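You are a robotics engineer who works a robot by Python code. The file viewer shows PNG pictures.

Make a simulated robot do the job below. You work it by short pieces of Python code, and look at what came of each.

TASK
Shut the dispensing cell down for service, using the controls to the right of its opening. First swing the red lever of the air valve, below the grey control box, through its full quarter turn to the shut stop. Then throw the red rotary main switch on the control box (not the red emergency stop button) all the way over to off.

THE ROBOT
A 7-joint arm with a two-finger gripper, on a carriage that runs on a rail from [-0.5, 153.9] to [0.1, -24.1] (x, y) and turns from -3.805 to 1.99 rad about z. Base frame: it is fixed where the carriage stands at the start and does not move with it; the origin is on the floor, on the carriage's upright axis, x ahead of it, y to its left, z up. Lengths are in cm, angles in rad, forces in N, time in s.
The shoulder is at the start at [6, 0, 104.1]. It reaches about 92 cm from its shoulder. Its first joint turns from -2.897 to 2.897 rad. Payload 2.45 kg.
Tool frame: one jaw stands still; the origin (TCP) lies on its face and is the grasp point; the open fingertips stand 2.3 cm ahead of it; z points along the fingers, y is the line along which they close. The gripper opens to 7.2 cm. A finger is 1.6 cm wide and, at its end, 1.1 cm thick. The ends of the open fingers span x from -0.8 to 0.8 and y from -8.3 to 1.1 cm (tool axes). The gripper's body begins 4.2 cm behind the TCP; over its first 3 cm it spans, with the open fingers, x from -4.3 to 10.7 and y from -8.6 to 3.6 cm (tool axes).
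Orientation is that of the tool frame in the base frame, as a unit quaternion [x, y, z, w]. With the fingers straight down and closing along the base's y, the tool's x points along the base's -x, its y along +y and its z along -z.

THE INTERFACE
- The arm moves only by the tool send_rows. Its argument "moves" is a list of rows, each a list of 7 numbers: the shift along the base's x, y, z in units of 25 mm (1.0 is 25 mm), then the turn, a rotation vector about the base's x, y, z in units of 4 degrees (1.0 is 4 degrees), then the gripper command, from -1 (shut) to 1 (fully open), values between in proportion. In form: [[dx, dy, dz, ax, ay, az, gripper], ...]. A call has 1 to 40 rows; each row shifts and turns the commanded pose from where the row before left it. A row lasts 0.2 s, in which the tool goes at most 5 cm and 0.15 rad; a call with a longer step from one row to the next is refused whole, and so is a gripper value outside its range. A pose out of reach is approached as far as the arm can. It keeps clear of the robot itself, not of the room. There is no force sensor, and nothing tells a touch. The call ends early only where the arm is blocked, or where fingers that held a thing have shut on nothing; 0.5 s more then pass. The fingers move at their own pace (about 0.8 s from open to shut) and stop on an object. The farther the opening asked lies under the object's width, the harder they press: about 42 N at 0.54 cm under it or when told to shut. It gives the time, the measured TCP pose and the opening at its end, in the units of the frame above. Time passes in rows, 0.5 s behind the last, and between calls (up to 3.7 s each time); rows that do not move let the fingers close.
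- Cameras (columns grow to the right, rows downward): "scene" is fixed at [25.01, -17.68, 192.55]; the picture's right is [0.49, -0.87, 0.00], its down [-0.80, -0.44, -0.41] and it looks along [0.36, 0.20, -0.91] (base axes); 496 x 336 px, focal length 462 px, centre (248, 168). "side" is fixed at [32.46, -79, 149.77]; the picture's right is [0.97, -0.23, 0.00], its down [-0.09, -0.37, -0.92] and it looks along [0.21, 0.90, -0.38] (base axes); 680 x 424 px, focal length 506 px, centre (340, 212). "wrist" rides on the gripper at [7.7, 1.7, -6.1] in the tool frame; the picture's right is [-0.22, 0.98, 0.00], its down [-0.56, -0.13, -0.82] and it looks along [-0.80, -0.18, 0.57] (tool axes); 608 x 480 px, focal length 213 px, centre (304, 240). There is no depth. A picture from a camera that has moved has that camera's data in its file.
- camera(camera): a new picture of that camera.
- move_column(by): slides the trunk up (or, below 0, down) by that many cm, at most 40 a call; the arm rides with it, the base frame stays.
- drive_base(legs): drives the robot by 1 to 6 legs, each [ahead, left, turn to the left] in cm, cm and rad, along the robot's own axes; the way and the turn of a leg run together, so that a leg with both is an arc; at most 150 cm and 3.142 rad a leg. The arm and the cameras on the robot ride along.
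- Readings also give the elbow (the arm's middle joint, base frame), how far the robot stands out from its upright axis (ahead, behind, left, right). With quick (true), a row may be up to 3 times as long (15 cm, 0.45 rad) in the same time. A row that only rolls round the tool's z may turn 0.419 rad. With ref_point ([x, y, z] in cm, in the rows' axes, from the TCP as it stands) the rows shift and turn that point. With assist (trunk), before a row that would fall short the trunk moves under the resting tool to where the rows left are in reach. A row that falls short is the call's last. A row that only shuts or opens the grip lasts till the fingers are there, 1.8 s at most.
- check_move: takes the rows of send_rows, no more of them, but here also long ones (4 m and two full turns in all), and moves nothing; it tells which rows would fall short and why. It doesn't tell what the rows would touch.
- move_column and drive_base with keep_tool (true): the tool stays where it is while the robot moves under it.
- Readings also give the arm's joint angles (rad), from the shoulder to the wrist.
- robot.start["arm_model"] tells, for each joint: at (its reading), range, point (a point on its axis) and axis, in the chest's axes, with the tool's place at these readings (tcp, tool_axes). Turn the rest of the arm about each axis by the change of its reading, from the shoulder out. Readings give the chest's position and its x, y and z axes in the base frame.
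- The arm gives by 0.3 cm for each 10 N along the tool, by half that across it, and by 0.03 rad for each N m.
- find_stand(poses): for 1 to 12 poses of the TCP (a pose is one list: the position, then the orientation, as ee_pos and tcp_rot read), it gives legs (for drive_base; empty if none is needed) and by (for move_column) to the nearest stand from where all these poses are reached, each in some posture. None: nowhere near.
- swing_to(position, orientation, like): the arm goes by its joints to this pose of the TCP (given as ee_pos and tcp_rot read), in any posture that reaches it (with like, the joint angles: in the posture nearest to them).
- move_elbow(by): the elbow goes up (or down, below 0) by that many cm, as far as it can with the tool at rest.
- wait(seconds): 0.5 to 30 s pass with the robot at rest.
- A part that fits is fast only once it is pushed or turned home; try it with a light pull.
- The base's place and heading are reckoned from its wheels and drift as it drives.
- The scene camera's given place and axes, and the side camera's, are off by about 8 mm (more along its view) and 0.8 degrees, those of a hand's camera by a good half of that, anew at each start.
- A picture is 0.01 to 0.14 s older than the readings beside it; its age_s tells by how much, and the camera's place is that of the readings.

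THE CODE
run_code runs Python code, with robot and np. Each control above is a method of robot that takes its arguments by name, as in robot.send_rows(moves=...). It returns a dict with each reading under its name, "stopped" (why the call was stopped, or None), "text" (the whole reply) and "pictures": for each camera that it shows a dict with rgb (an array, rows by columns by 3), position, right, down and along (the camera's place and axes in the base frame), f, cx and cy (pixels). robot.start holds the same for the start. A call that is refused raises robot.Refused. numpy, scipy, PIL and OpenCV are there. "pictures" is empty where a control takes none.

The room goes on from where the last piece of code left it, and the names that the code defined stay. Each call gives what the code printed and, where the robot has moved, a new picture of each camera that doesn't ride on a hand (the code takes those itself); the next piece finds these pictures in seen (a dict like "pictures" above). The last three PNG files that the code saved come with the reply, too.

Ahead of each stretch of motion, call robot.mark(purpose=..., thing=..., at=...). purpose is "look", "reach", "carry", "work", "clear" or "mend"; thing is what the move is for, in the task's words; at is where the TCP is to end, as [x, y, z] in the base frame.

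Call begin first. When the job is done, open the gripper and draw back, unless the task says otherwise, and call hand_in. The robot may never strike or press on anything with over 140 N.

Request:
begin()

```text
The code runs in /workdir/runs/start0.
t: 0.0
ee_pos: [30.92, -11.18, 140.26]
tcp_rot: [0.0, 1.0, 0.0, 0.0]
opening: 7.18
joint angles: [0.792, -0.161, 0.284, 1.41, -0.871, 2.412, -1.415]
elbow: [4.62, 2.62, 144.82]
trunk travel left (down, up): [-52.4, 6.6]
robot x, y, heading: [-0.24, -0.16, -0.001]
stands out: [36.4, 22.8, 174.9, 45.2]
chest position: [-0.02, -0.06, 104.04]
chest axes: [[1.0, 0.0, 0.0], [0.0, 1.0, 0.0], [0.0, 0.0, 1.0]]
at 0 s; pictures: scene, side
```

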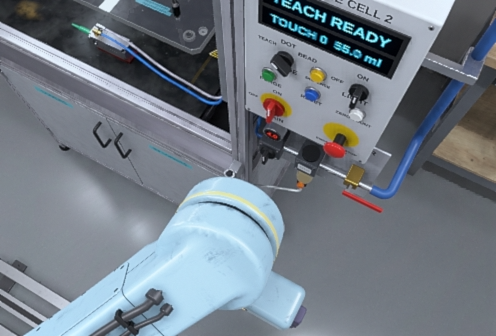

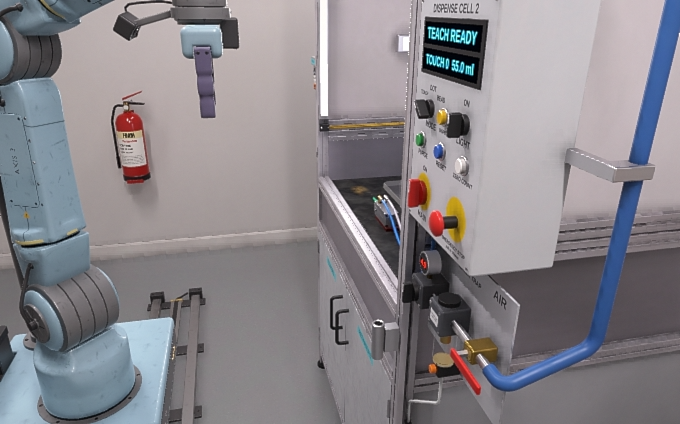

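```python
from PIL import Image
import json
s=robot.start
for k,v in s.items():
    if k not in('pictures','text'): print(k,v)
for c,p in s['pictures'].items():
    print(c,{k:v for k,v in p.items() if k!='rgb'})
def crop(p,box,sc,name):
    im=Image.fromarray(np.asarray(p['rgb']).astype(np.uint8)).crop(box)
    im=im.resize((im.width*sc,im.height*sc),Image.BICUBIC); im.save(name)
P0=s['pictures']
crop(P0['scene'],(240,70,420,230),6,'a.png')
crop(P0['side'],(390,150,550,424),5,'b.png')
w=robot.camera(camera='wrist')
print(w['text'])
pw=w['pictures']['wrist']
crop(pw,(0,0,608,480),2,'c.png')
```

```text
stopped None
t 0.0
ee_pos [30.92, -11.18, 140.26]
tcp_rot [0.0, 1.0, 0.0, 0.0]
opening 7.18
joint angles [0.792, -0.161, 0.284, 1.41, -0.871, 2.412, -1.415]
elbow [4.62, 2.62, 144.82]
trunk travel left (down, up) [-52.4, 6.6]
robot x, y, heading [-0.24, -0.16, -0.001]
stands out [36.4, 22.8, 174.9, 45.2]
chest position [-0.02, -0.06, 104.04]
chest axes [[1.0, 0.0, 0.0], [0.0, 1.0, 0.0], [0.0, 0.0, 1.0]]
arm_model {'at': [0.79308, -0.16057, 0.28536, 1.40988, -0.87109, 2.41257, -1.41511], 'range': [[-2.86234, 2.86234], [-1.46608, 2.05949], [-2.56563, 2.56563], [0.03491, 2.56563], [-2.86234, 2.86234], [-2.86234, 2.86234], [-3.00197, 3.00197]], 'point': [[6.0, 0.0, -16.84], [6.0, 0.0, 0.0], [4.63, 1.39, 12.02], [4.76, 2.8, 40.65], [12.48, -1.18, 47.5], [30.9, -11.17, 54.32], [30.91, -11.16, 47.32]], 'axis': [[0.0, 0.0, -1.0], [0.7125, 0.7016, 0.0], [-0.1121, 0.1139, 0.9871], [0.4888, 0.8712, -0.045], [0.836, -0.453, 0.3096], [0.8559, 0.1341, -0.4994], [0.0008, 0.0003, -1.0]], 'slides': [False, False, False, False, False, False, False], 'tcp': [30.92, -11.16, 36.16], 'tool_axes': [[-1.0, 0.0003, -0.0008], [0.0003, 1.0, 0.0003], [0.0008, 0.0003, -1.0]]}
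scene {'position': array([ 25.01, -17.68, 192.55]), 'right': array([ 0.486, -0.874,  0.   ]), 'down': array([-0.7974, -0.4434, -0.4094]), 'along': array([ 0.3578,  0.199 , -0.9123]), 'f': 461.6, 'cx': 248.0, 'cy': 168.0, 'age_s': 0.073}
wrist {'position': array([ 23.23,  -9.43, 146.52]), 'right': array([2.187e-01, 9.758e-01, 9.000e-04]), 'down': array([ 0.5596, -0.1262,  0.8191]), 'along': array([ 0.7994, -0.1786, -0.5736]), 'f': 213.3, 'cx': 304.0, 'cy': 240.0, 'age_s': 0.101}
side {'position': array([ 32.46, -79.  , 149.77]), 'right': array([ 0.9742, -0.2255,  0.    ]), 'down': array([-0.086 , -0.3714, -0.9245]), 'along': array([ 0.2085,  0.9007, -0.3812]), 'f': 505.6, 'cx': 340.0, 'cy': 212.0, 'age_s': 0.103}
taken
at 0 s; pictures: a.png, b.png, c.png
```

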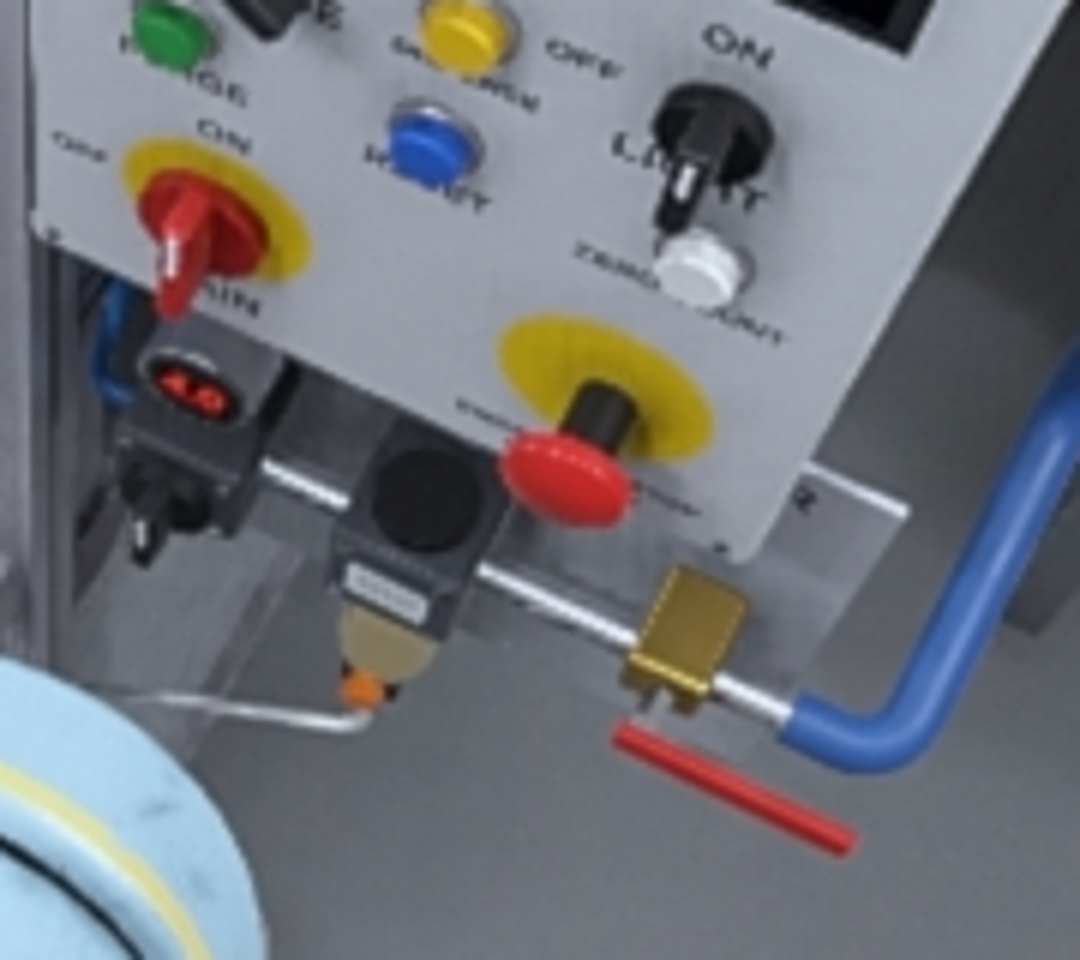

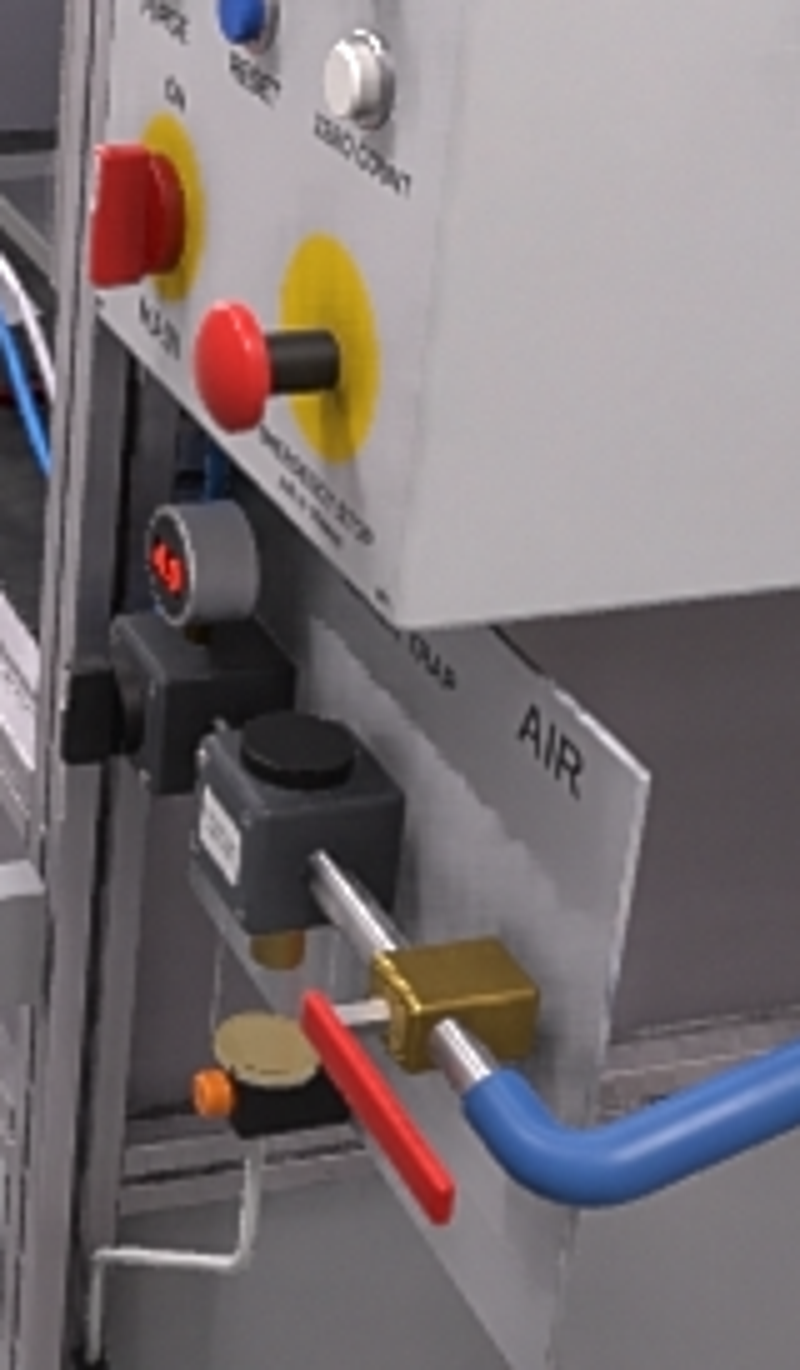

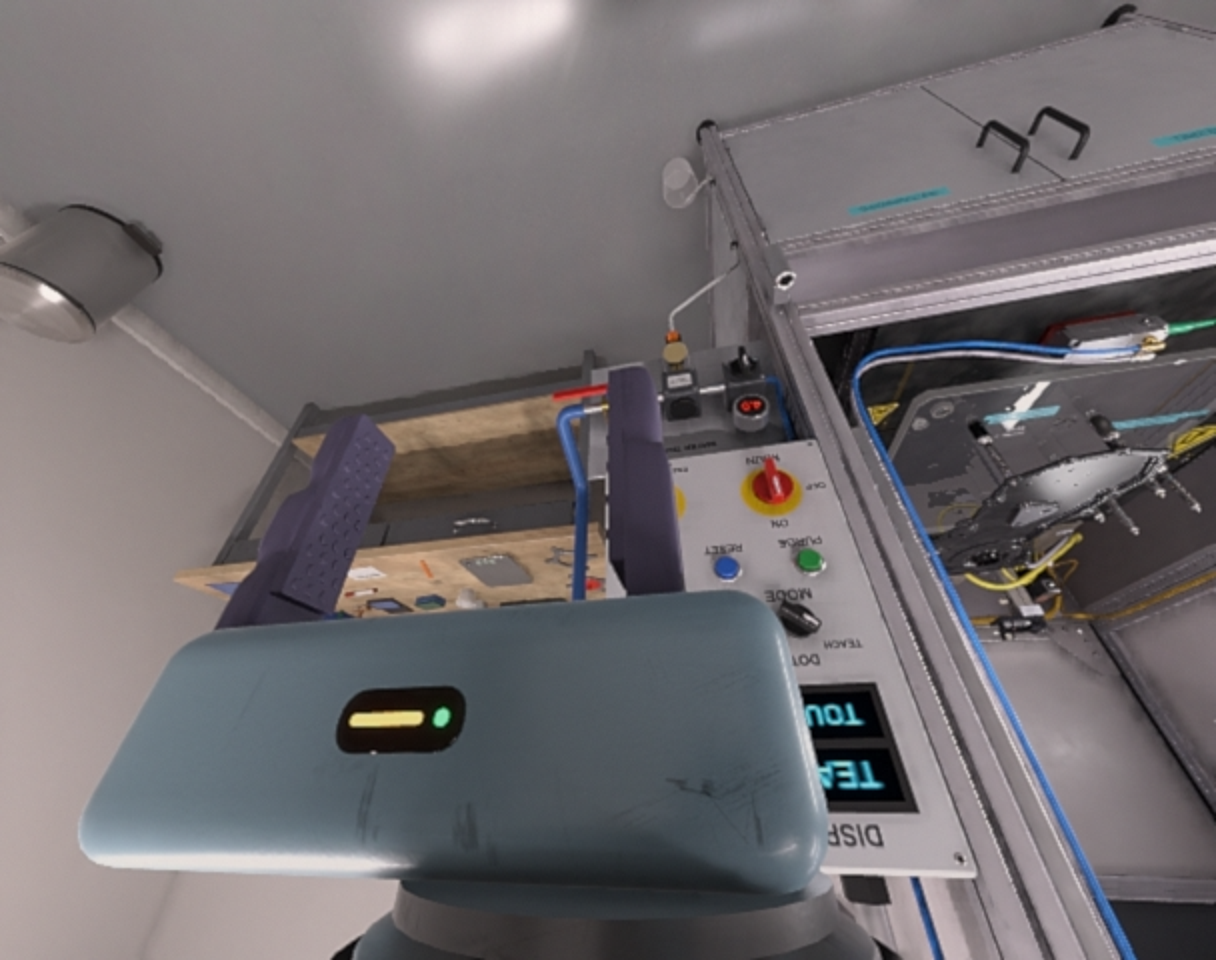

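```python
from scipy.spatial.transform import Rotation as R
np.set_printoptions(precision=2,suppress=True)
def ray(p,u,v):
    d=np.array(p['along'])+np.array(p['right'])*(u-p['cx'])/p['f']+np.array(p['down'])*(v-p['cy'])/p['f']
    return np.array(p['position'],float),d/np.linalg.norm(d)
def proj(p,X):
    d=np.array(X,float)-p['position']; z=d@p['along']
    return np.array([p['cx']+p['f']*(d@p['right'])/z,p['cy']+p['f']*(d@p['down'])/z])
def tri(rs):
    A=np.zeros((3,3));b=np.zeros(3)
    for o,d in rs:
        M=np.eye(3)-np.outer(d,d);A+=M;b+=M@o
    X=np.linalg.solve(A,b)
    return X,[round(float(np.linalg.norm(np.cross(X-o,d))),2) for o,d in rs]
sc=lambda u,v:(240+u/6,70+v/6)
sd=lambda u,v:(390+u/5,150+v/5)
wr=lambda u,v:(u/2,v/2)
pts={'levtip':(sc(852,845),sd(442,1203),wr(555,396)),
'levroot':(sc(618,735),sd(314,1008),None),
'stem_at_body':(sc(658,690),sd(390,1010),None),
'estop':(sc(563,483),sd(222,367),None),
'estop_y':(sc(605,388),sd(330,350),None),
'blue':(sc(430,152),sd(236,15),wr(727,570)),
'white':(sc(697,274),sd(343,82),None),
'main_y':(sc(217,209),sd(170,207),wr(771,491)),
'main_top':(sc(172,236),sd(98,150),wr(774,492)),
'main_bot':(sc(168,315),sd(96,285),wr(769,460)),
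'boxcorner':(sc(745,570),sd(397,630),None),
'orange':(sc(362,692),sd(205,1092),wr(672,337)),
'plate':(sc(908,512),sd(648,775),None),
'gauge':(sc(192,392),sd(167,568),wr(752,406))}
cams=[P0['scene'],P0['side'],pw]
for k,v in pts.items():
    print(k,*tri([ray(c,*u) for c,u in zip(cams[:2],v) if u]),*tri([ray(c,*u) for c,u in zip(cams,v) if u]))
crop(pw,(260,150,440,320),6,'c.png')
crop(P0['side'],(435,320,515,405),12,'b.png')
crop(P0['scene'],(330,150,400,220),14,'a.png')
```

```text
levtip [ 66.14 -27.02  98.06] [1.03, 1.03] [ 66.08 -27.19  98.5 ] [0.9, 1.18, 0.33]
levroot [ 66.1 -18.   98.1] [0.86, 0.86] [ 66.1 -18.   98.1] [0.86, 0.86]
stem_at_body [ 68.49 -18.55  98.01] [0.84, 0.84] [ 68.49 -18.55  98.01] [0.84, 0.84]
estop [ 63.34 -13.17 118.95] [0.84, 0.84] [ 63.34 -13.17 118.95] [0.84, 0.84]
estop_y [ 66.91 -12.95 119.04] [0.74, 0.74] [ 66.91 -12.95 119.04] [0.74, 0.74]
blue [ 65.96  -6.29 128.05] [0.79, 0.79] [ 65.86  -6.48 128.52] [0.6, 1.05, 0.5]
white [ 65.88 -14.21 128.22] [0.77, 0.77] [ 65.88 -14.21 128.22] [0.77, 0.77]
main_y [ 66.79   0.07 119.12] [0.71, 0.71] [ 66.75  -0.09 119.41] [0.59, 0.86, 0.29]
main_top [ 64.     0.25 121.4 ] [0.69, 0.69] [ 63.88  -0.16 121.63] [0.72, 0.76, 0.34]
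main_bot [ 64.25   0.29 116.25] [0.71, 0.71] [ 64.21   0.06 116.69] [0.53, 0.94, 0.44]
boxcorner [ 66.84 -19.11 112.55] [0.77, 0.77] [ 66.84 -19.11 112.55] [0.77, 0.77]
orange [67.55 -8.08 86.59] [1.12, 1.12] [67.49 -8.51 87.37] [0.9, 1.42, 0.6]
plate [ 73.3  -23.06 109.04] [0.78, 0.78] [ 73.3  -23.06 109.04] [0.78, 0.78]
gauge [ 68.15   0.91 104.01] [0.83, 0.83] [ 68.14   0.68 104.48] [0.62, 1.08, 0.48]
at 0 s; pictures: c.png, b.png, a.png
```

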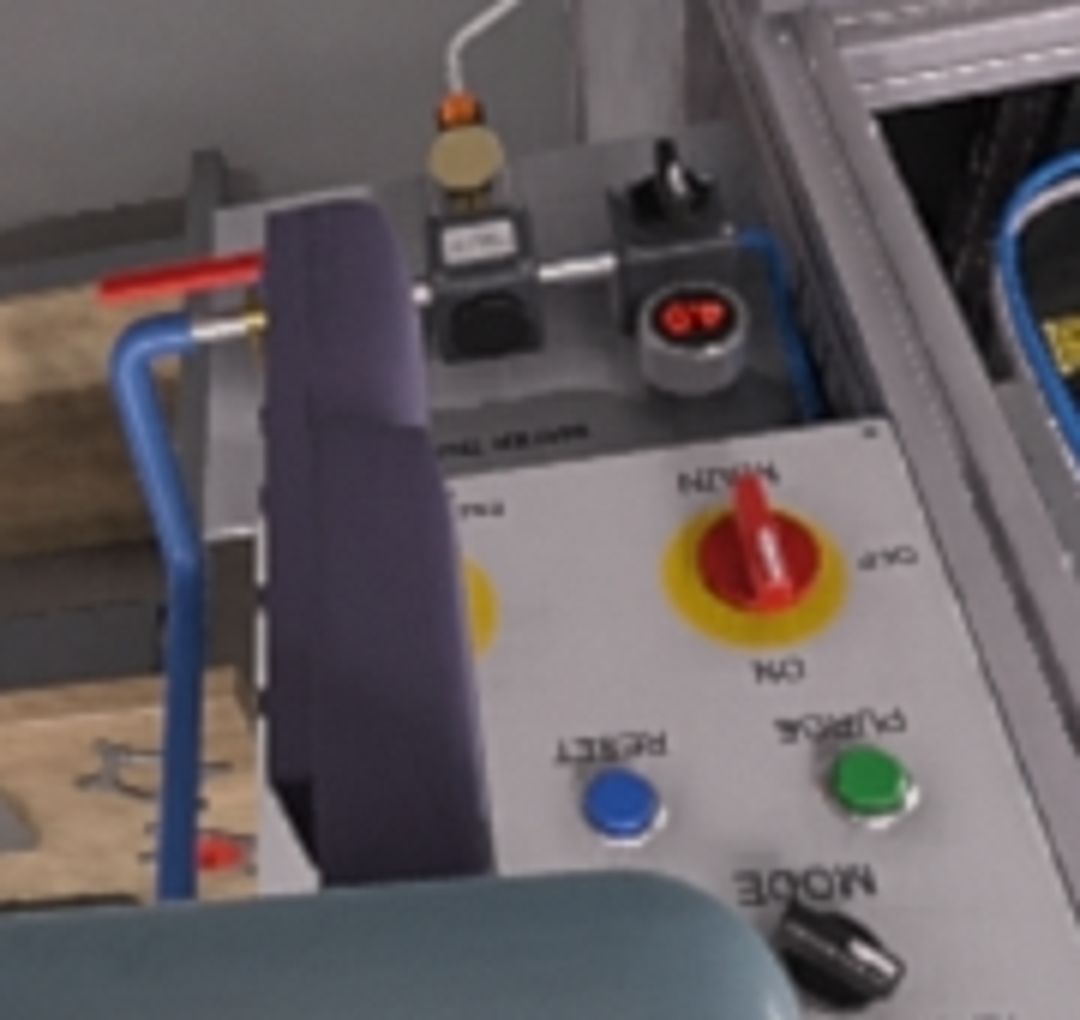

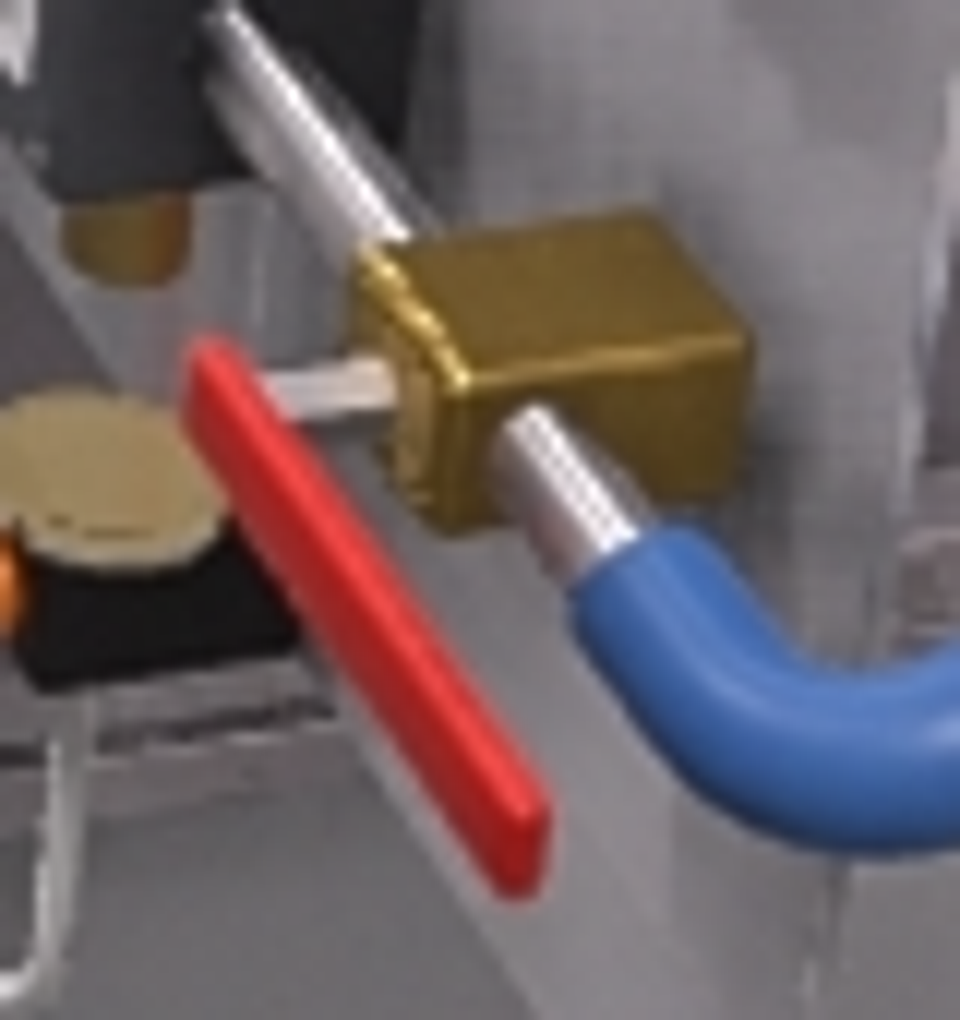

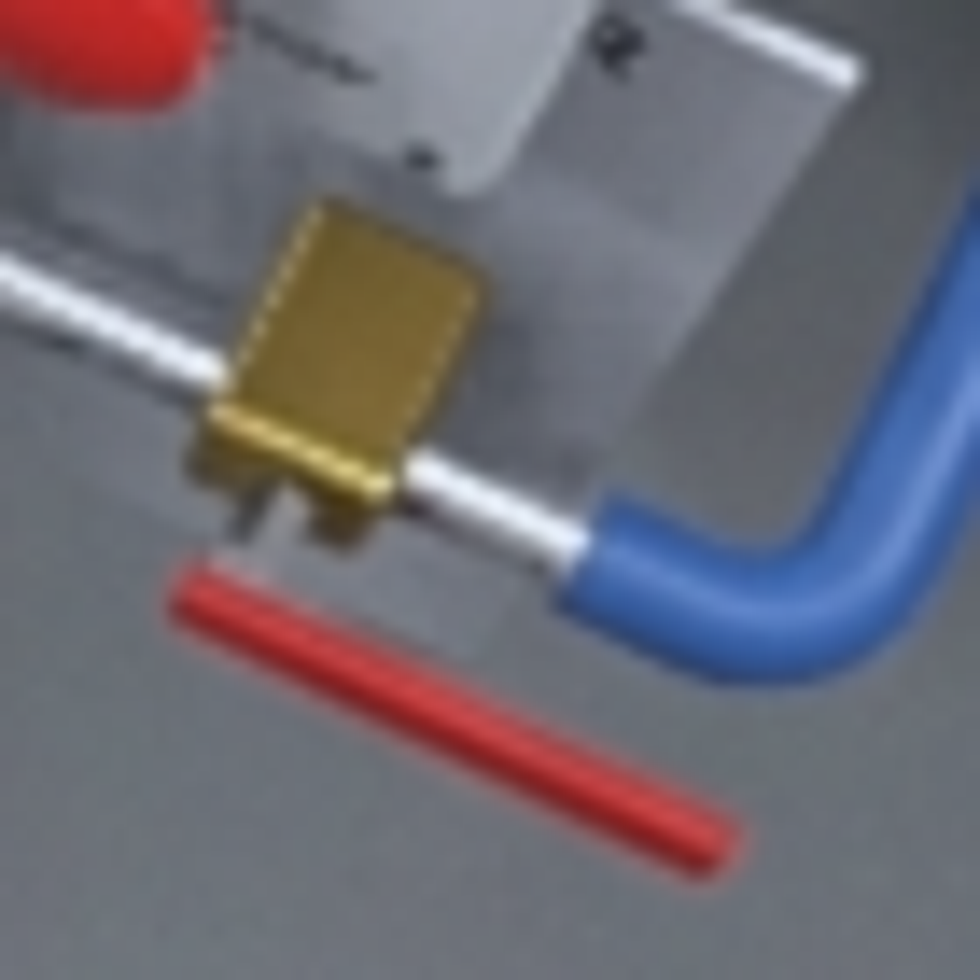

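```python
from scipy.spatial.transform import Slerp
def rows_to(p0,R0,p1,R1,n,g0,g1=None,ease=True):
    g1=g0 if g1 is None else g1
    t=np.linspace(0,1,n+1)
    if ease: t=0.5*t+0.5*(3*t**2-2*t**3)
    rv=(R1*R0.inv()).as_rotvec(); dp=np.array(p1,float)-np.array(p0,float)
    return [[*(dp*(t[i+1]-t[i])/2.5),*(np.degrees(rv)*(t[i+1]-t[i])/4),float(g0+(g1-g0)*t[i+1])] for i in range(n)]
def fl(rows): return [[float(x) for x in r] for r in rows]
R0=R.from_quat(s['tcp_rot']);p0=np.array(s['ee_pos'])
RA=R.from_matrix(np.array([[0,1,0],[0,0,1],[1,0,0]]).T)
RB=R.from_matrix(np.array([[0,-1,0],[0,0,-1],[1,0,0]]).T)
Rx=lambda d:R.from_rotvec([np.radians(d),0,0])
for Rg in (RA,RB):
    rows=rows_to(p0,R0,[55,-24.5,100],Rg,20,1,0)
    rows+=rows_to([55,-24.5,100],Rg,[65,-24.5,99],Rg,2,0)
    rows+=rows_to([65,-24.5,99],Rg,[65,-19.5,93],Rx(90)*Rg,4,0)
    rows+=rows_to([65,-19.5,93],Rx(90)*Rg,[56,-19.5,93],Rx(90)*Rg,2,0)
    rows+=rows_to([56,-19.5,93],Rx(90)*Rg,[56,-0.5,119],Rx(90)*Rg,4,0)
    rows+=rows_to([56,-0.5,119],Rx(90)*Rg,[63,-0.5,119],Rx(90)*Rg,2,0)
    rows+=rows_to([63,-0.5,119],Rx(90)*Rg,[63,0,119.5],Rg,4,0)
    r=robot.check_move(moves=fl(rows)); print(r)
```

```text
{'stopped': None, 'text': 'every row is in reach', 'every row is in reach': '', 'pictures': {}}
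{'stopped': None, 'text': 'every row is in reach', 'every row is in reach': '', 'pictures': {}}
at 0 s; pictures: scene, side
```

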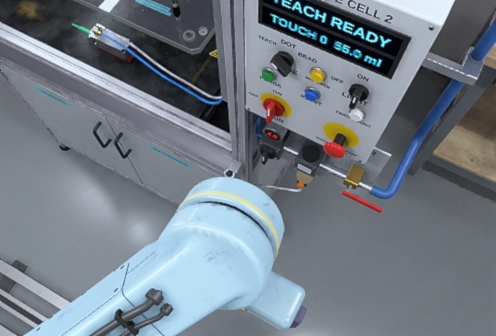

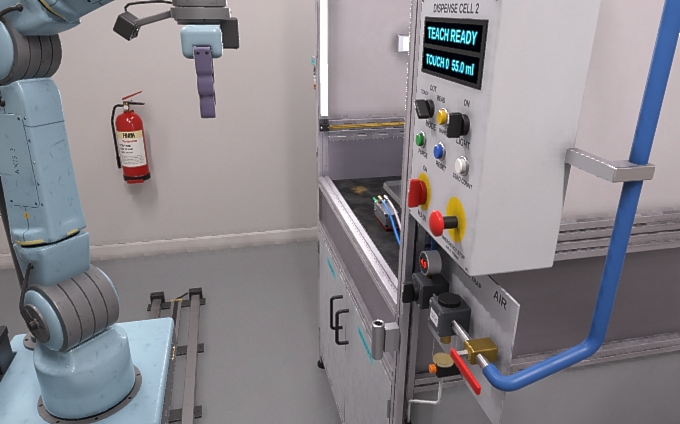

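```python
am=s['arm_model'];q_at=np.array(am['at']);rng=np.array(am['range'])
def fk(q,chest=np.array(s['chest position'])):
    Rm=np.eye(3);t=np.zeros(3);J=[];pts=[]
    for i in range(7):
        a=np.array(am['axis'][i]);a/=np.linalg.norm(a);p=np.array(am['point'][i])
        J.append((Rm@a,Rm@p+t))
        Ri=R.from_rotvec(a*(q[i]-q_at[i])).as_matrix()
        t=Rm@(p-Ri@p)+t;Rm=Rm@Ri
    tcp=Rm@np.array(am['tcp'])+t
    Jm=np.array([[*np.cross(a,tcp-p),*(a*30)] for a,p in J]).T
    return tcp+chest,R.from_matrix(Rm@np.array(am['tool_axes']).T),Jm,[p+chest for a,p in J]
def sim(q,p,Rr,rows,every=4):
    q=q.copy();p=np.array(p,float)
    for k,r in enumerate(rows):
        for j in range(5):
            p=p+np.array(r[:3])*2.5/5;Rr=R.from_rotvec(np.radians(np.array(r[3:6])*4/5))*Rr
            for it in range(6):
                x,Rc,J,pp=fk(q);e=np.r_[p-x,30*(Rr*Rc.inv()).as_rotvec()]
                q=np.clip(q+J.T@np.linalg.solve(J@J.T+0.5*np.eye(6),e),rng[:,0],rng[:,1])
        if k%every==every-1:print(k,p,q,'elbow',pp[3],round(np.linalg.norm(e),2))
    return q
for Rg in (RA,RB):
  for sg in (1,-1):
    rows=rows_to(p0,R0,[55,-22,100],Rg,20,1,0)
    rows+=rows_to([55,-22,100],Rg,[65,-25,99],Rg,4,0)
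    rows+=rows_to([65,-25,99],Rg,[65,-19.5,99-6*sg],Rx(90*sg)*Rg,4,0)
    print(sg,robot.check_move(moves=fl(rows))['text'])
    sim(q_at,p0,R0,rows)
```

```text
1 every row is in reach
3 [ 34.58 -12.82 134.14] [ 0.87 -0.16  0.25  1.62 -0.35  1.95 -1.06] elbow [  4.97   2.61 144.7 ] 0.0
7 [ 39.97 -15.25 125.12] [ 0.94 -0.09  0.22  1.94  0.29  1.39 -0.88] elbow [  6.61   0.47 144.8 ] 0.0
11 [ 45.95 -17.93 115.14] [ 0.94  0.12  0.21  2.22  1.15  1.02 -1.22] elbow [ 11.61  -6.46 143.9 ] 0.0
15 [ 51.34 -20.36 106.12] [ 0.91  0.47  0.25  2.33  1.85  1.25 -1.86] elbow [ 20.1  -16.55 138.55] 0.0
19 [ 55. -22. 100.] [ 0.87  0.76  0.32  2.28  2.02  1.6  -2.15] elbow [ 26.52 -22.77 130.96] 0.0
23 [ 65. -25.  99.] [ 0.77  0.87  0.31  1.94  2.14  1.36 -1.95] elbow [ 30.73 -22.62 127.29] 0.0
27 [ 65.  -19.5  93. ] [ 0.96  1.12  0.69  1.99  2.22  1.32 -0.82] elbow [ 29.78 -29.63 118.91] 0.0
-1 every row is in reach
3 [ 34.58 -12.82 134.14] [ 0.87 -0.16  0.25  1.62 -0.35  1.95 -1.06] elbow [  4.97   2.61 144.7 ] 0.0
7 [ 39.97 -15.25 125.12] [ 0.94 -0.09  0.22  1.94  0.29  1.39 -0.88] elbow [  6.61   0.47 144.8 ] 0.0
11 [ 45.95 -17.93 115.14] [ 0.94  0.12  0.21  2.22  1.15  1.02 -1.22] elbow [ 11.61  -6.46 143.9 ] 0.0
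15 [ 51.34 -20.36 106.12] [ 0.91  0.47  0.25  2.33  1.85  1.25 -1.86] elbow [ 20.1  -16.55 138.55] 0.0
19 [ 55. -22. 100.] [ 0.87  0.76  0.32  2.28  2.02  1.6  -2.15] elbow [ 26.52 -22.77 130.96] 0.0
23 [ 65. -25.  99.] [ 0.77  0.87  0.31  1.94  2.14  1.36 -1.95] elbow [ 30.73 -22.62 127.29] 0.0
27 [ 65.  -19.5 105. ] [-0.04  0.8  -0.66  2.04  2.23  1.65 -3.  ] elbow [ 37.1   -1.37 130.34] 1.88
1 every row is in reach
3 [ 34.58 -12.82 134.14] [ 0.78 -0.23  0.3   1.68 -0.51  1.71 -1.19] elbow [  2.73   4.75 144.39] 0.0
7 [ 39.97 -15.25 125.12] [ 0.72 -0.25  0.27  2.07 -0.21  0.79 -1.11] elbow [  1.9    4.92 144.29] 0.0
11 [ 45.95 -17.93 115.14] [ 0.08 -0.03 -0.36  2.39 -0.14 -0.3  -0.96] elbow [  8.19  -1.6  144.72] 0.0
15 [ 51.34 -20.36 106.12] [ 0.25  0.44 -0.37  2.44 -0.08 -1.39 -0.73] elbow [ 25.44  -6.4  139.29] 0.0
19 [ 55. -22. 100.] [ 0.41  0.75 -0.26  2.28  0.02 -1.9  -0.74] elbow [ 33.48 -13.01 131.2 ] 0.0
23 [ 65. -25.  99.] [ 0.33  0.87 -0.3   1.94 -0.03 -1.64 -0.71] elbow [ 37.25 -11.94 127.34] 0.0
27 [ 65.  -19.5  93. ] [ 0.66  0.99  0.28  1.99 -0.05 -1.55  0.34] elbow [ 35.01 -21.15 123.38] 0.0
-1 every row is in reach
3 [ 34.58 -12.82 134.14] [ 0.78 -0.23  0.3   1.68 -0.51  1.71 -1.19] elbow [  2.73   4.75 144.39] 0.0
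7 [ 39.97 -15.25 125.12] [ 0.72 -0.25  0.27  2.07 -0.21  0.79 -1.11] elbow [  1.9    4.92 144.29] 0.0
11 [ 45.95 -17.93 115.14] [ 0.08 -0.03 -0.36  2.39 -0.14 -0.3  -0.96] elbow [  8.19  -1.6  144.72] 0.0
15 [ 51.34 -20.36 106.12] [ 0.25  0.44 -0.37  2.44 -0.08 -1.39 -0.73] elbow [ 25.44  -6.4  139.29] 0.0
19 [ 55. -22. 100.] [ 0.41  0.75 -0.26  2.28  0.02 -1.9  -0.74] elbow [ 33.48 -13.01 131.2 ] 0.0
23 [ 65. -25.  99.] [ 0.33  0.87 -0.3   1.94 -0.03 -1.64 -0.71] elbow [ 37.25 -11.94 127.34] 0.0
27 [ 65.  -19.5 105. ] [-0.17  0.89 -0.86  2.04  0.16 -1.73 -1.88] elbow [ 39.07   2.65 127.69] 0.0
at 0 s; pictures: scene, side
```

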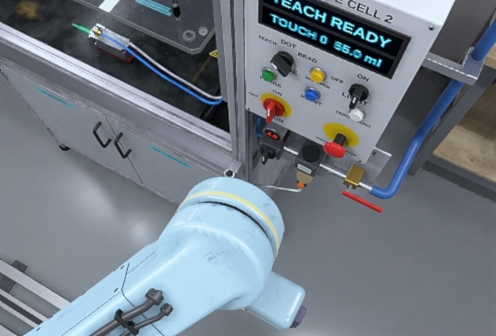

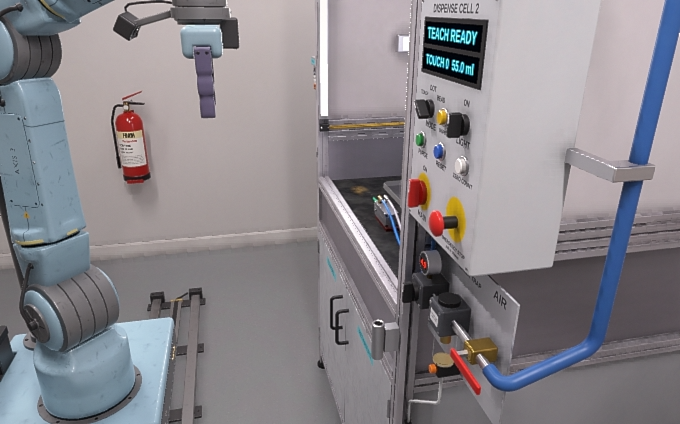

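```python
robot.mark(purpose='reach',thing='red lever of the air valve',at=[55,-21.5,100.5])
pc=np.array([55,-21.5,100.5]);Rc=RA
r=robot.send_rows(moves=fl(rows_to(p0,R0,pc,RA,20,1,0.1)))
print(r['text'])
w1=robot.camera(camera='wrist')['pictures']['wrist']
print({k:v for k,v in w1.items() if k!='rgb'})
crop(w1,(0,0,608,480),2,'c.png')
```

```text
t: 4.5
ee_pos: [54.89, -21.54, 100.57]
tcp_rot: [0.498, 0.501, 0.5, 0.5]
opening: 3.99
joint angles: [0.867, 0.749, 0.316, 2.292, 2.026, 1.604, -2.147]
elbow: [26.52, -22.44, 131.65]
joints allow a turn about the tool's z of: [6.283, -0.873]
trunk travel left (down, up): [-52.4, 6.6]
robot x, y, heading: [-0.24, -0.16, -0.001]
stands out: [57.3, 22.8, 174.9, 45.2]
chest position: [-0.03, -0.05, 104.09]
chest axes: [[1.0, 0.0, 0.0001], [0.0, 1.0, -0.0001], [-0.0001, 0.0001, 1.0]]
{'position': array([ 48.86, -13.89, 102.25]), 'right': array([ 0.  , -0.21,  0.98]), 'down': array([-0.82, -0.56, -0.12]), 'along': array([ 0.58, -0.8 , -0.18]), 'f': 213.3, 'cx': 304.0, 'cy': 240.0, 'age_s': 0.085}
at 4 s; pictures: scene, side, c.png
```

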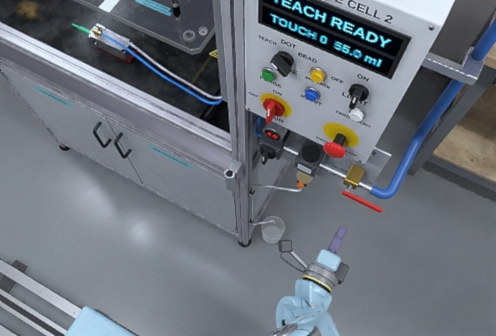

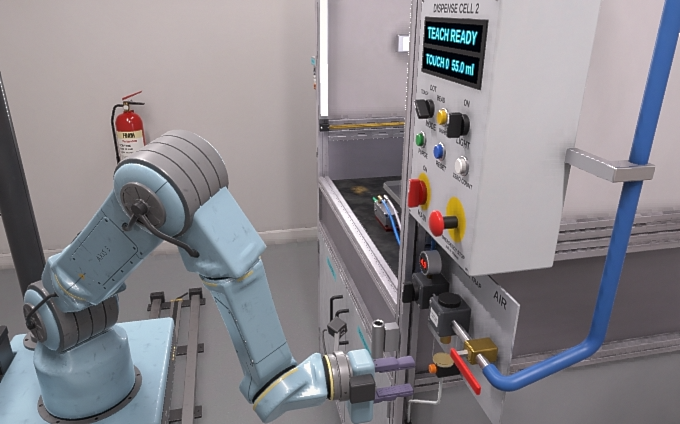

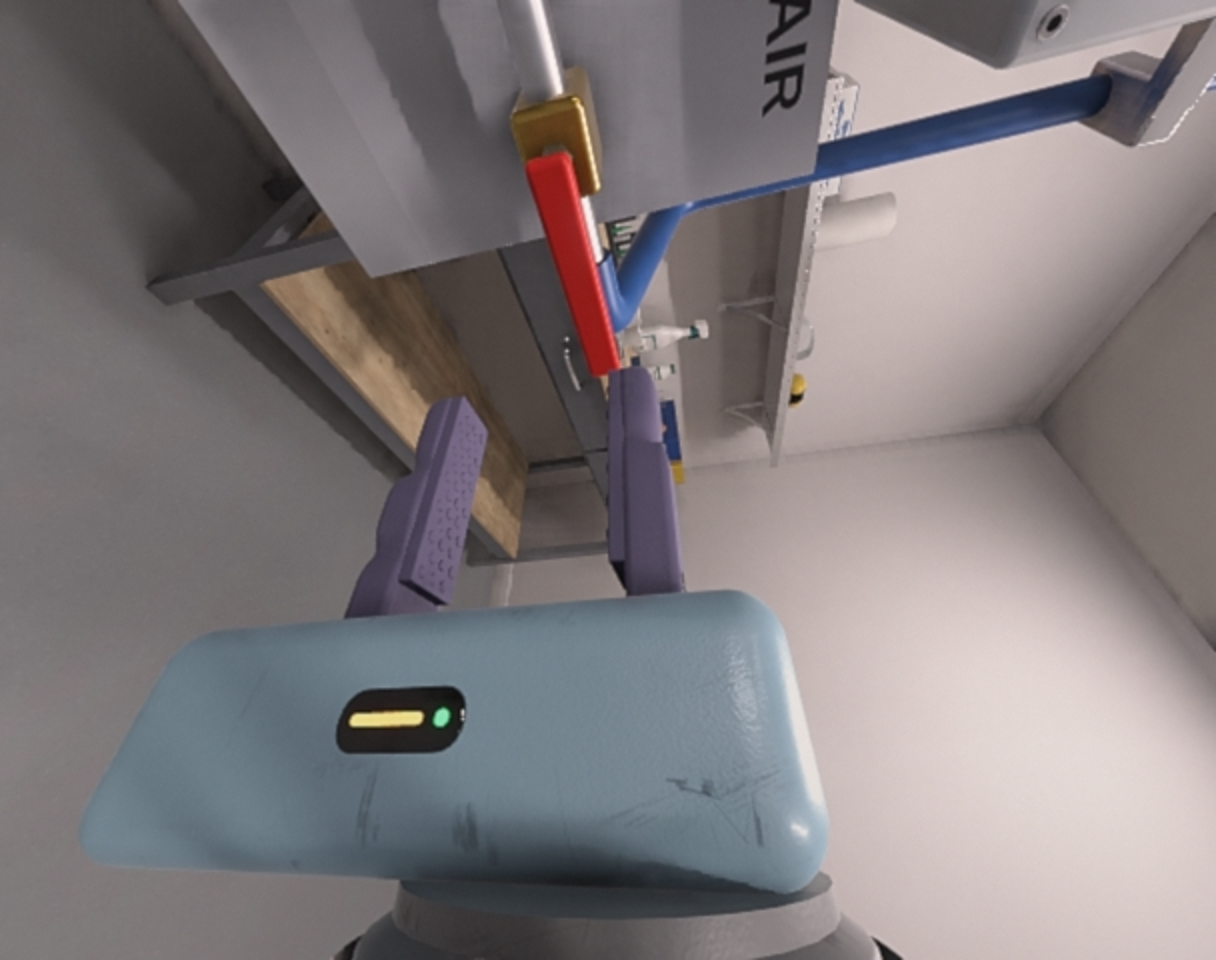

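```python
S1=dict(seen);r1=r
crop(S1['scene'],(310,160,400,270),10,'a.png')
crop(S1['side'],(370,325,510,424),9,'b.png')
crop(w1,(200,20,360,240),6,'c.png')
T=lambda r,v:np.array(r['ee_pos'])+R.from_quat(r['tcp_rot']).apply(v)
for v in ([0.8,1.1,2.3],[-0.8,1.1,2.3],[0.8,0,2.3],[-0.8,0,2.3],[0.8,-3.99,2.3],[-0.8,-3.99,2.3],[-0.8,-5.09,2.3],[0.8,-5.09,2.3]):
    X=T(r,v);print(v,(proj(S1['scene'],X)-[310,160])*10,(proj(S1['side'],X)-[370,325])*9,(proj(w1,X)-[200,20])*6)
```

```text
[0.8, 1.1, 2.3] [280.57 714.77] [385.75 222.82] [736.41 964.62]
[-0.8, 1.1, 2.3] [352.82 751.69] [420.75 282.79] [ 762.39 1102.28]
[0.8, 0, 2.3] [271.21 730.  ] [382.28 276.7 ] [604.17 987.8 ]
[-0.8, 0, 2.3] [342.66 766.58] [417.02 337.38] [ 644.   1120.67]
[0.8, -3.99, 2.3] [238.85 782.66] [370.01 467.31] [ 163.25 1065.09]
[-0.8, -3.99, 2.3] [307.55 818.06] [403.83 530.38] [ 245.73 1182.53]
[-0.8, -5.09, 2.3] [298.32 831.58] [400.29 582.26] [ 143.77 1198.37]
[0.8, -5.09, 2.3] [230.35 796.5 ] [366.72 518.57] [  51.34 1084.71]
at 4 s; pictures: a.png, b.png, c.png
```

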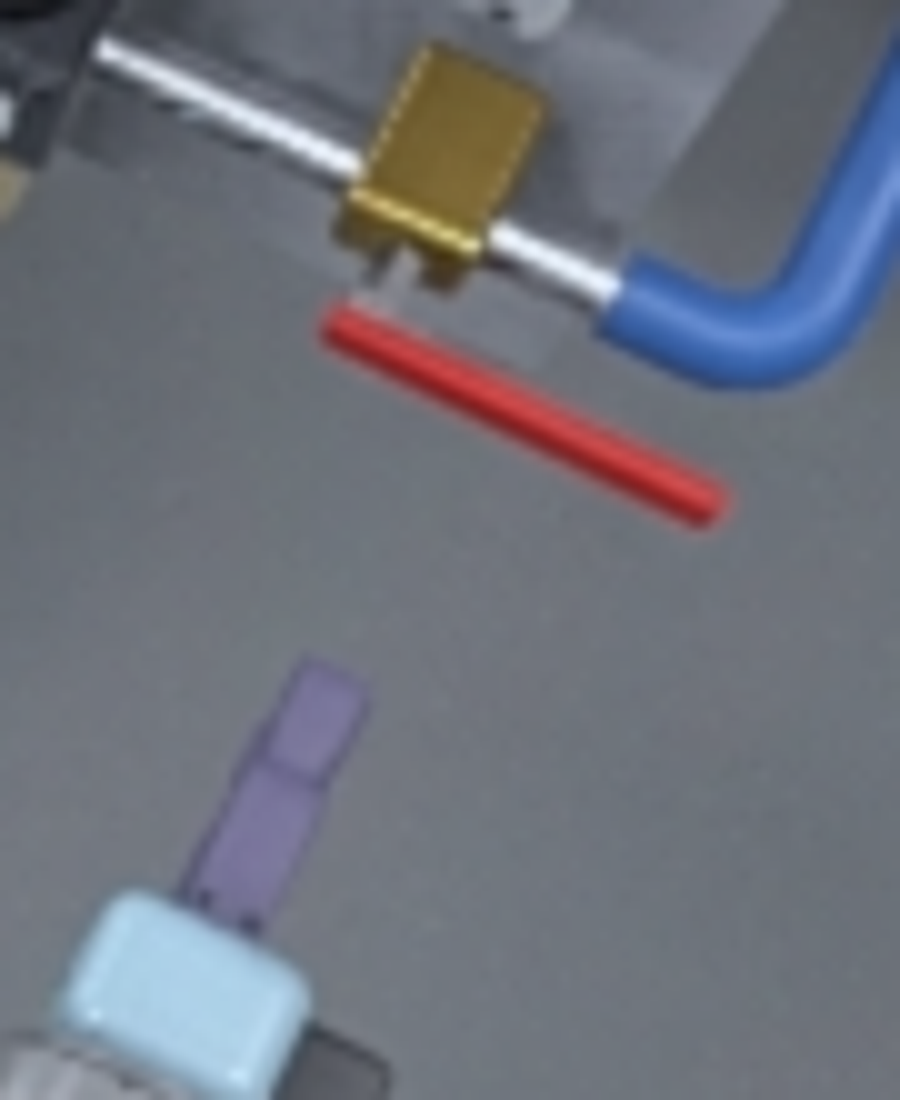

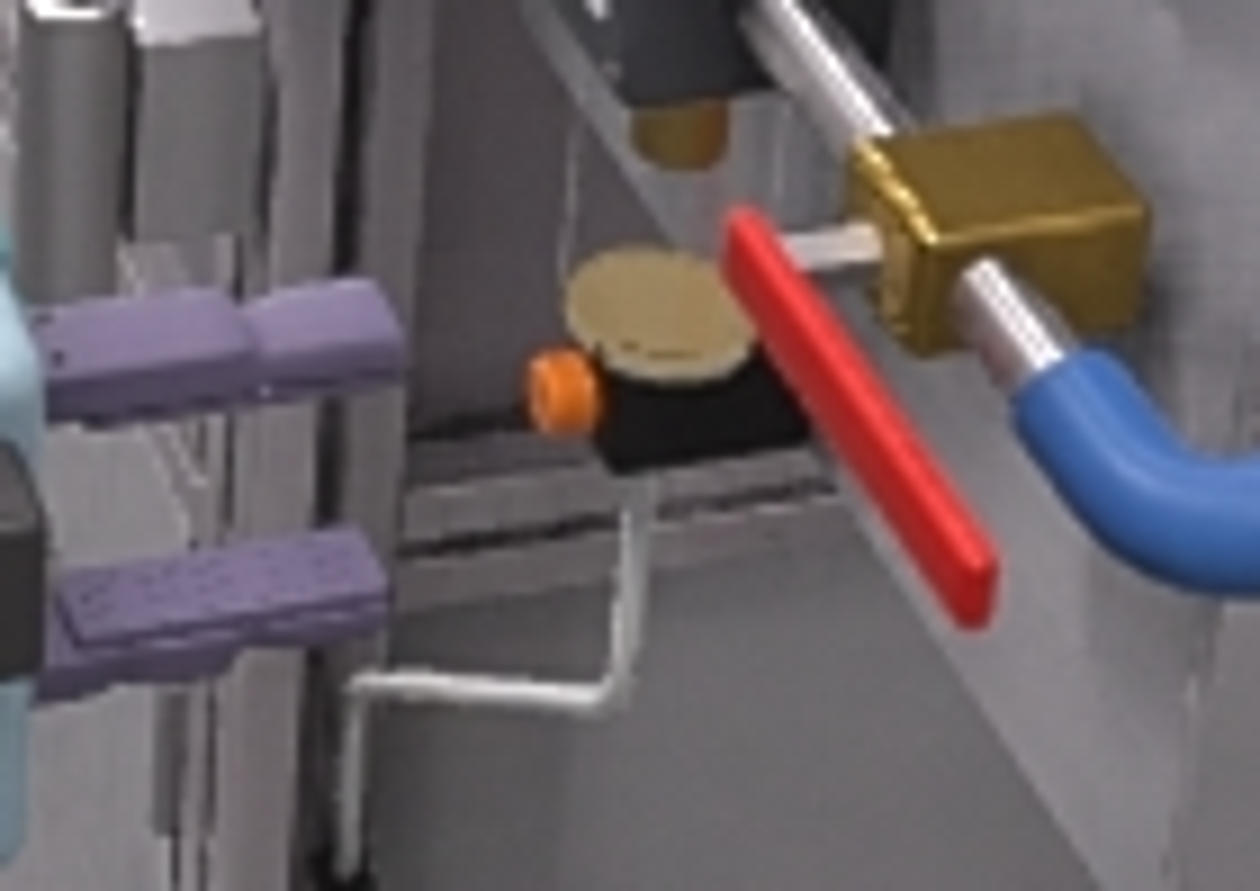

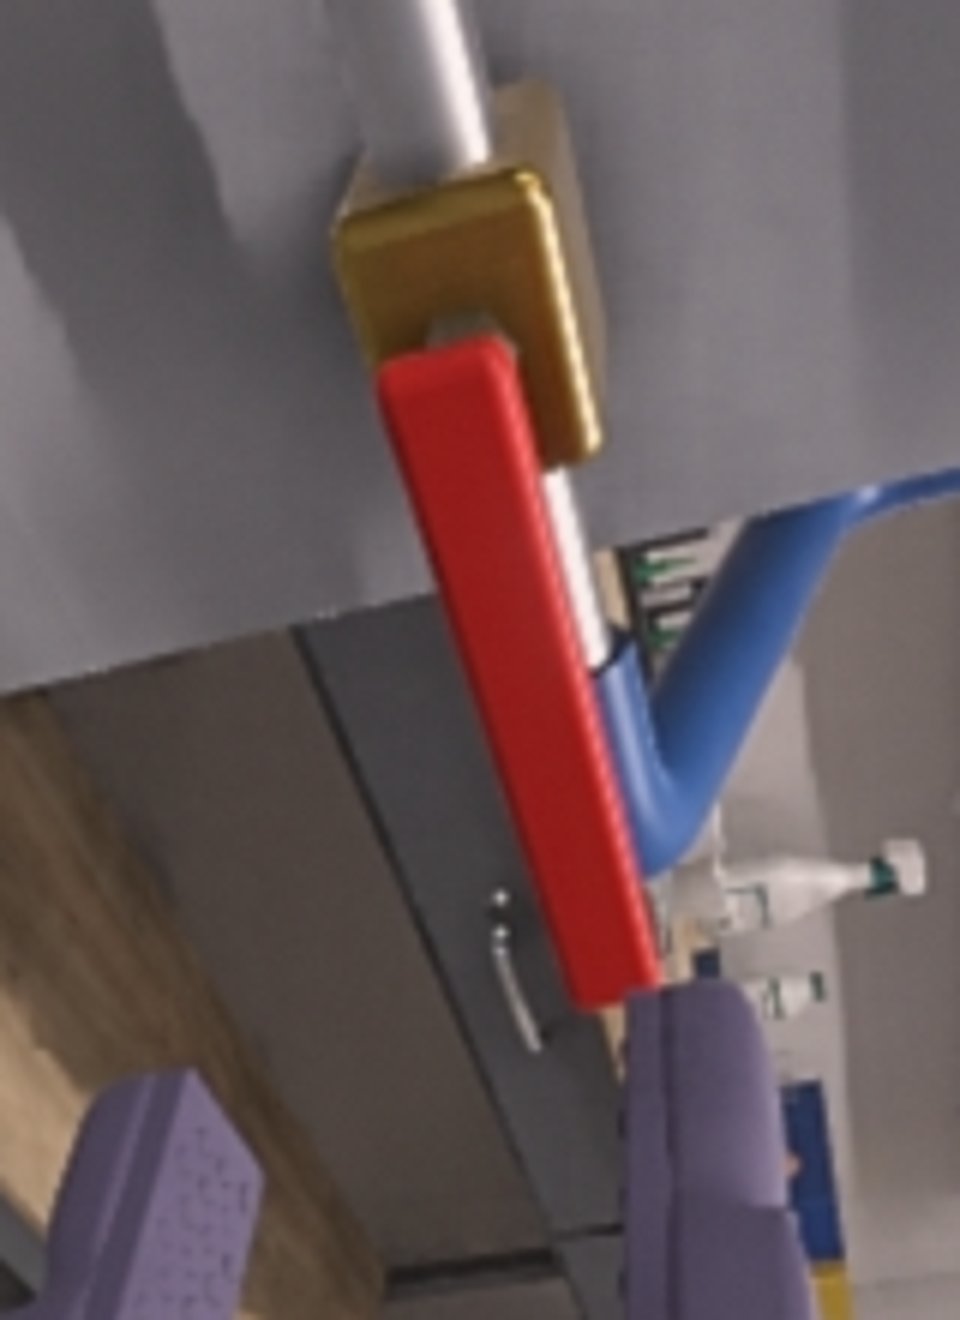

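```python
from scipy.optimize import least_squares
sc1=lambda u,v:(310+u/10,160+v/10); sd1=lambda u,v:(370+u/9,325+v/9); wc1=lambda u,v:(200+u/6,20+v/6); wc0=lambda u,v:(260+u/6,150+v/6)
views={'sc':(P0['scene'],0,None),'sd':(P0['side'],1,None),'w0':(pw,2,R.from_quat(s['tcp_rot'])),'w1':(w1,2,R.from_quat(r1['tcp_rot']))}
def cam(name,x):
    p,i,Rt=views[name];dt=x[6*i:6*i+3];dr=x[6*i+3:6*i+6]
    if Rt is not None: dt=Rt.apply(dt);dr=Rt.apply(dr)
    Q=R.from_rotvec(dr)
    return dict(p,position=p['position']+dt,right=Q.apply(p['right']),down=Q.apply(p['down']),along=Q.apply(p['along']))
known=[('w1',T(r1,[0.7,0,2.3]),wc1(628,993)),('w1',T(r1,[0.7,-3.99,2.3]),wc1(192,1069)),('w1',T(r1,[-0.7,-3.99,2.3]),wc1(265,1172)),
('w0',T(s,[0.7,-7.18,2.3]),wr(365,416)),('w0',T(s,[-0.7,-7.18,2.3]),wr(394,447)),
('sd',T(r1,[0.7,-3.99,2.3]),sd1(357,527)),('sd',T(r1,[-0.7,-3.99,2.3]),sd1(388,582)),('sd',T(r1,[-0.7,0,2.3]),sd1(403,382)),
('sc',T(r1,[0,0.8,2.3]),sc1(340,668))]
obs={'levtip':{'sc':sc1(720,512),'sd':sd1(978,597),'w0':wc0(98,291),'w1':wc1(620,990)},
'levroot':{'sc':sc1(327,322),'sd':sd1(738,237),'w1':wc1(442,357)},
'bodyface':{'sc':sc1(405,243),'sd':sd1(882,243),'w1':wc1(470,345)},
'hose':{'sc':sc1(612,295),'sd':sd1(1055,385),'w0':wc0(192,331)},
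'estop_y':{'sc':sc(605,388),'sd':sd(330,350)},
'blue':{'sc':sc(430,152),'sd':sd(236,15),'w0':wc0(620,805)},
'main_y':{'sc':sc(217,209),'sd':sd(170,207),'w0':wc0(755,572)},
'main_top':{'sc':sc(172,236),'sd':sd(98,150),'w0':wc0(772,572)},
'main_bot':{'sc':sc(168,315),'sd':sd(96,285),'w0':wc0(748,476)},
'boxcorner':{'sc':sc(745,570),'sd':sd(397,630),'w1':wr(1003,70)},
'screw':{'sc':sc(720,547),'sd':sd(383,595),'w1':wr(1052,22)},
'orange':{'sc':sc(362,692),'sd':sd1(545,393),'w0':wc0(457,105)},
'plate':{'sc':sc(908,512),'sd':sd(645,775),'w1':wr(815,174)},
'gauge':{'sc':sc(192,392),'sd':sd(167,568),'w0':wc0(692,318)}}
def BA():
    names=list(obs)
    x0=np.r_[np.zeros(18),np.concatenate([tri([ray(views[c][0],*u) for c,u in obs[n].items()])[0] for n in names])]
    sig=np.r_[[.6]*3,[.01]*3,[.6]*3,[.01]*3,[.3]*3,[.006]*3]
    def res(x):
        C={n:cam(n,x) for n in views};o=[x[:18]/sig]
        for c,X,u in known:o.append((proj(C[c],X)-u)/(0.8 if c[0]=='s' else 1.2))
        for i,n in enumerate(names):
            for c,u in obs[n].items():o.append((proj(C[c],x[18+3*i:21+3*i])-u)/0.7)
        return np.concatenate(o)
    f=least_squares(res,x0,loss='soft_l1');cov=np.sqrt(np.diag(np.linalg.inv(f.jac.T@f.jac)))
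    print('rms',np.sqrt(np.mean(f.fun**2)),'max',np.abs(f.fun).max(),f.x[:18]/sig)
    out={}
    for i,n in enumerate(names):out[n]=f.x[18+3*i:21+3*i];print(n,out[n],cov[18+3*i:21+3*i])
    return f.x[:18],out
xc,X=BA()
def onx(c,u,x):
    o,d=ray(c,*u);return o+d*(x-o[0])/d[0]
C=cam('w1',xc)
for u in [(380,375),(505,350),(578,1012),(655,995)]:print(onx(C,wc1(*u),X['levtip'][0]-0.3))
```

```text
rms 0.6271920107932931 max 2.204843885268255 [-0.61  0.06  0.75  0.07  1.22 -0.7   0.51  0.69 -0.18  0.65 -0.41 -0.02
  0.48 -0.37 -1.18 -1.11  2.06  0.38]
levtip [ 65.14 -27.26  99.09] [0.12 0.11 0.09]
levroot [ 65.07 -18.28  99.17] [0.13 0.07 0.08]
bodyface [ 67.55 -18.92  99.1 ] [0.13 0.08 0.08]
hose [ 68.45 -23.39  99.44] [0.15 0.15 0.18]
estop_y [ 66.13 -13.33 119.67] [0.17 0.18 0.21]
blue [ 65.33  -6.66 128.62] [0.25 0.19 0.27]
main_y [ 66.12  -0.28 119.72] [0.24 0.2  0.24]
main_top [ 63.36  -0.18 121.92] [0.24 0.2  0.29]
main_bot [ 63.59  -0.08 116.96] [0.23 0.19 0.24]
boxcorner [ 66.05 -19.42 113.15] [0.11 0.11 0.13]
screw [ 65.95 -18.55 113.92] [0.11 0.12 0.14]
orange [66.47 -8.47 87.81] [0.24 0.21 0.3 ]
plate [ 72.08 -23.52 110.06] [0.12 0.12 0.12]
gauge [ 67.31   0.42 104.99] [0.23 0.2  0.27]
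[ 64.84 -18.23  98.5 ]
[ 64.84 -18.31  99.88]
[ 64.84 -27.2   98.43]
[ 64.84 -27.13  99.72]
at 4 s; pictures: none, as the robot has not moved
```

```python
from scipy.interpolate import PchipInterpolator
def path_rows(pts,g):
    pts=np.array(pts,float);g=np.broadcast_to(g,(len(pts)-1,))
    return [[*(d/2.5),0,0,0,gg] for d,gg in zip(np.diff(pts,axis=0),g)]
pg=np.array([64.15,-25.3,99.85])
robot.mark(purpose='reach',thing='red lever of the air valve',at=pg.tolist())
way=[pc,[56,-22.4,100.5],[57.6,-23.7,100.5],[59.4,-24.8,100.5],[61.2,-25.25,100.45],[62.7,-25.3,100.35],[63.7,-25.3,100.1],pg]
r=robot.send_rows(moves=fl(path_rows(way,0.1)));pc=pg.copy();r2=r
print(r['text'])
w2=robot.camera(camera='wrist')['pictures']['wrist']
crop(w2,(0,0,608,480),2,'c.png')
crop(robot.camera(camera='side')['pictures']['side'],(400,325,520,424),9,'b.png')
crop(robot.camera(camera='scene')['pictures']['scene'],(320,160,410,250),10,'a.png')
views['w2']=(w2,2,R.from_quat(r['tcp_rot']))
for z in (98.43,99.83): print(proj(cam('w2',xc),[64.82,-27.25,z])*2,proj(cam('w2',xc),[64.8,-19,z])*2)
```

```text
t: 6.4
ee_pos: [64.08, -25.36, 99.8]
tcp_rot: [0.499, 0.502, 0.5, 0.5]
opening: 3.99
joint angles: [0.784, 0.846, 0.293, 1.962, 2.119, 1.368, -1.934]
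elbow: [30.04, -22.25, 128.12]
joints allow a turn about the tool's z of: [6.283, -1.222]
trunk travel left (down, up): [-52.4, 6.6]
robot x, y, heading: [-0.24, -0.16, -0.001]
stands out: [66.4, 22.8, 174.9, 45.2]
chest position: [-0.03, -0.06, 103.99]
chest axes: [[1.0, 0.0, 0.0001], [0.0, 1.0, 0.0], [-0.0001, 0.0, 1.0]]
[575.67 483.13] [411.92 150.38]
[622.59 476.85] [505.56 122.73]
at 6 s; pictures: scene, side, c.png, b.png, a.png
```

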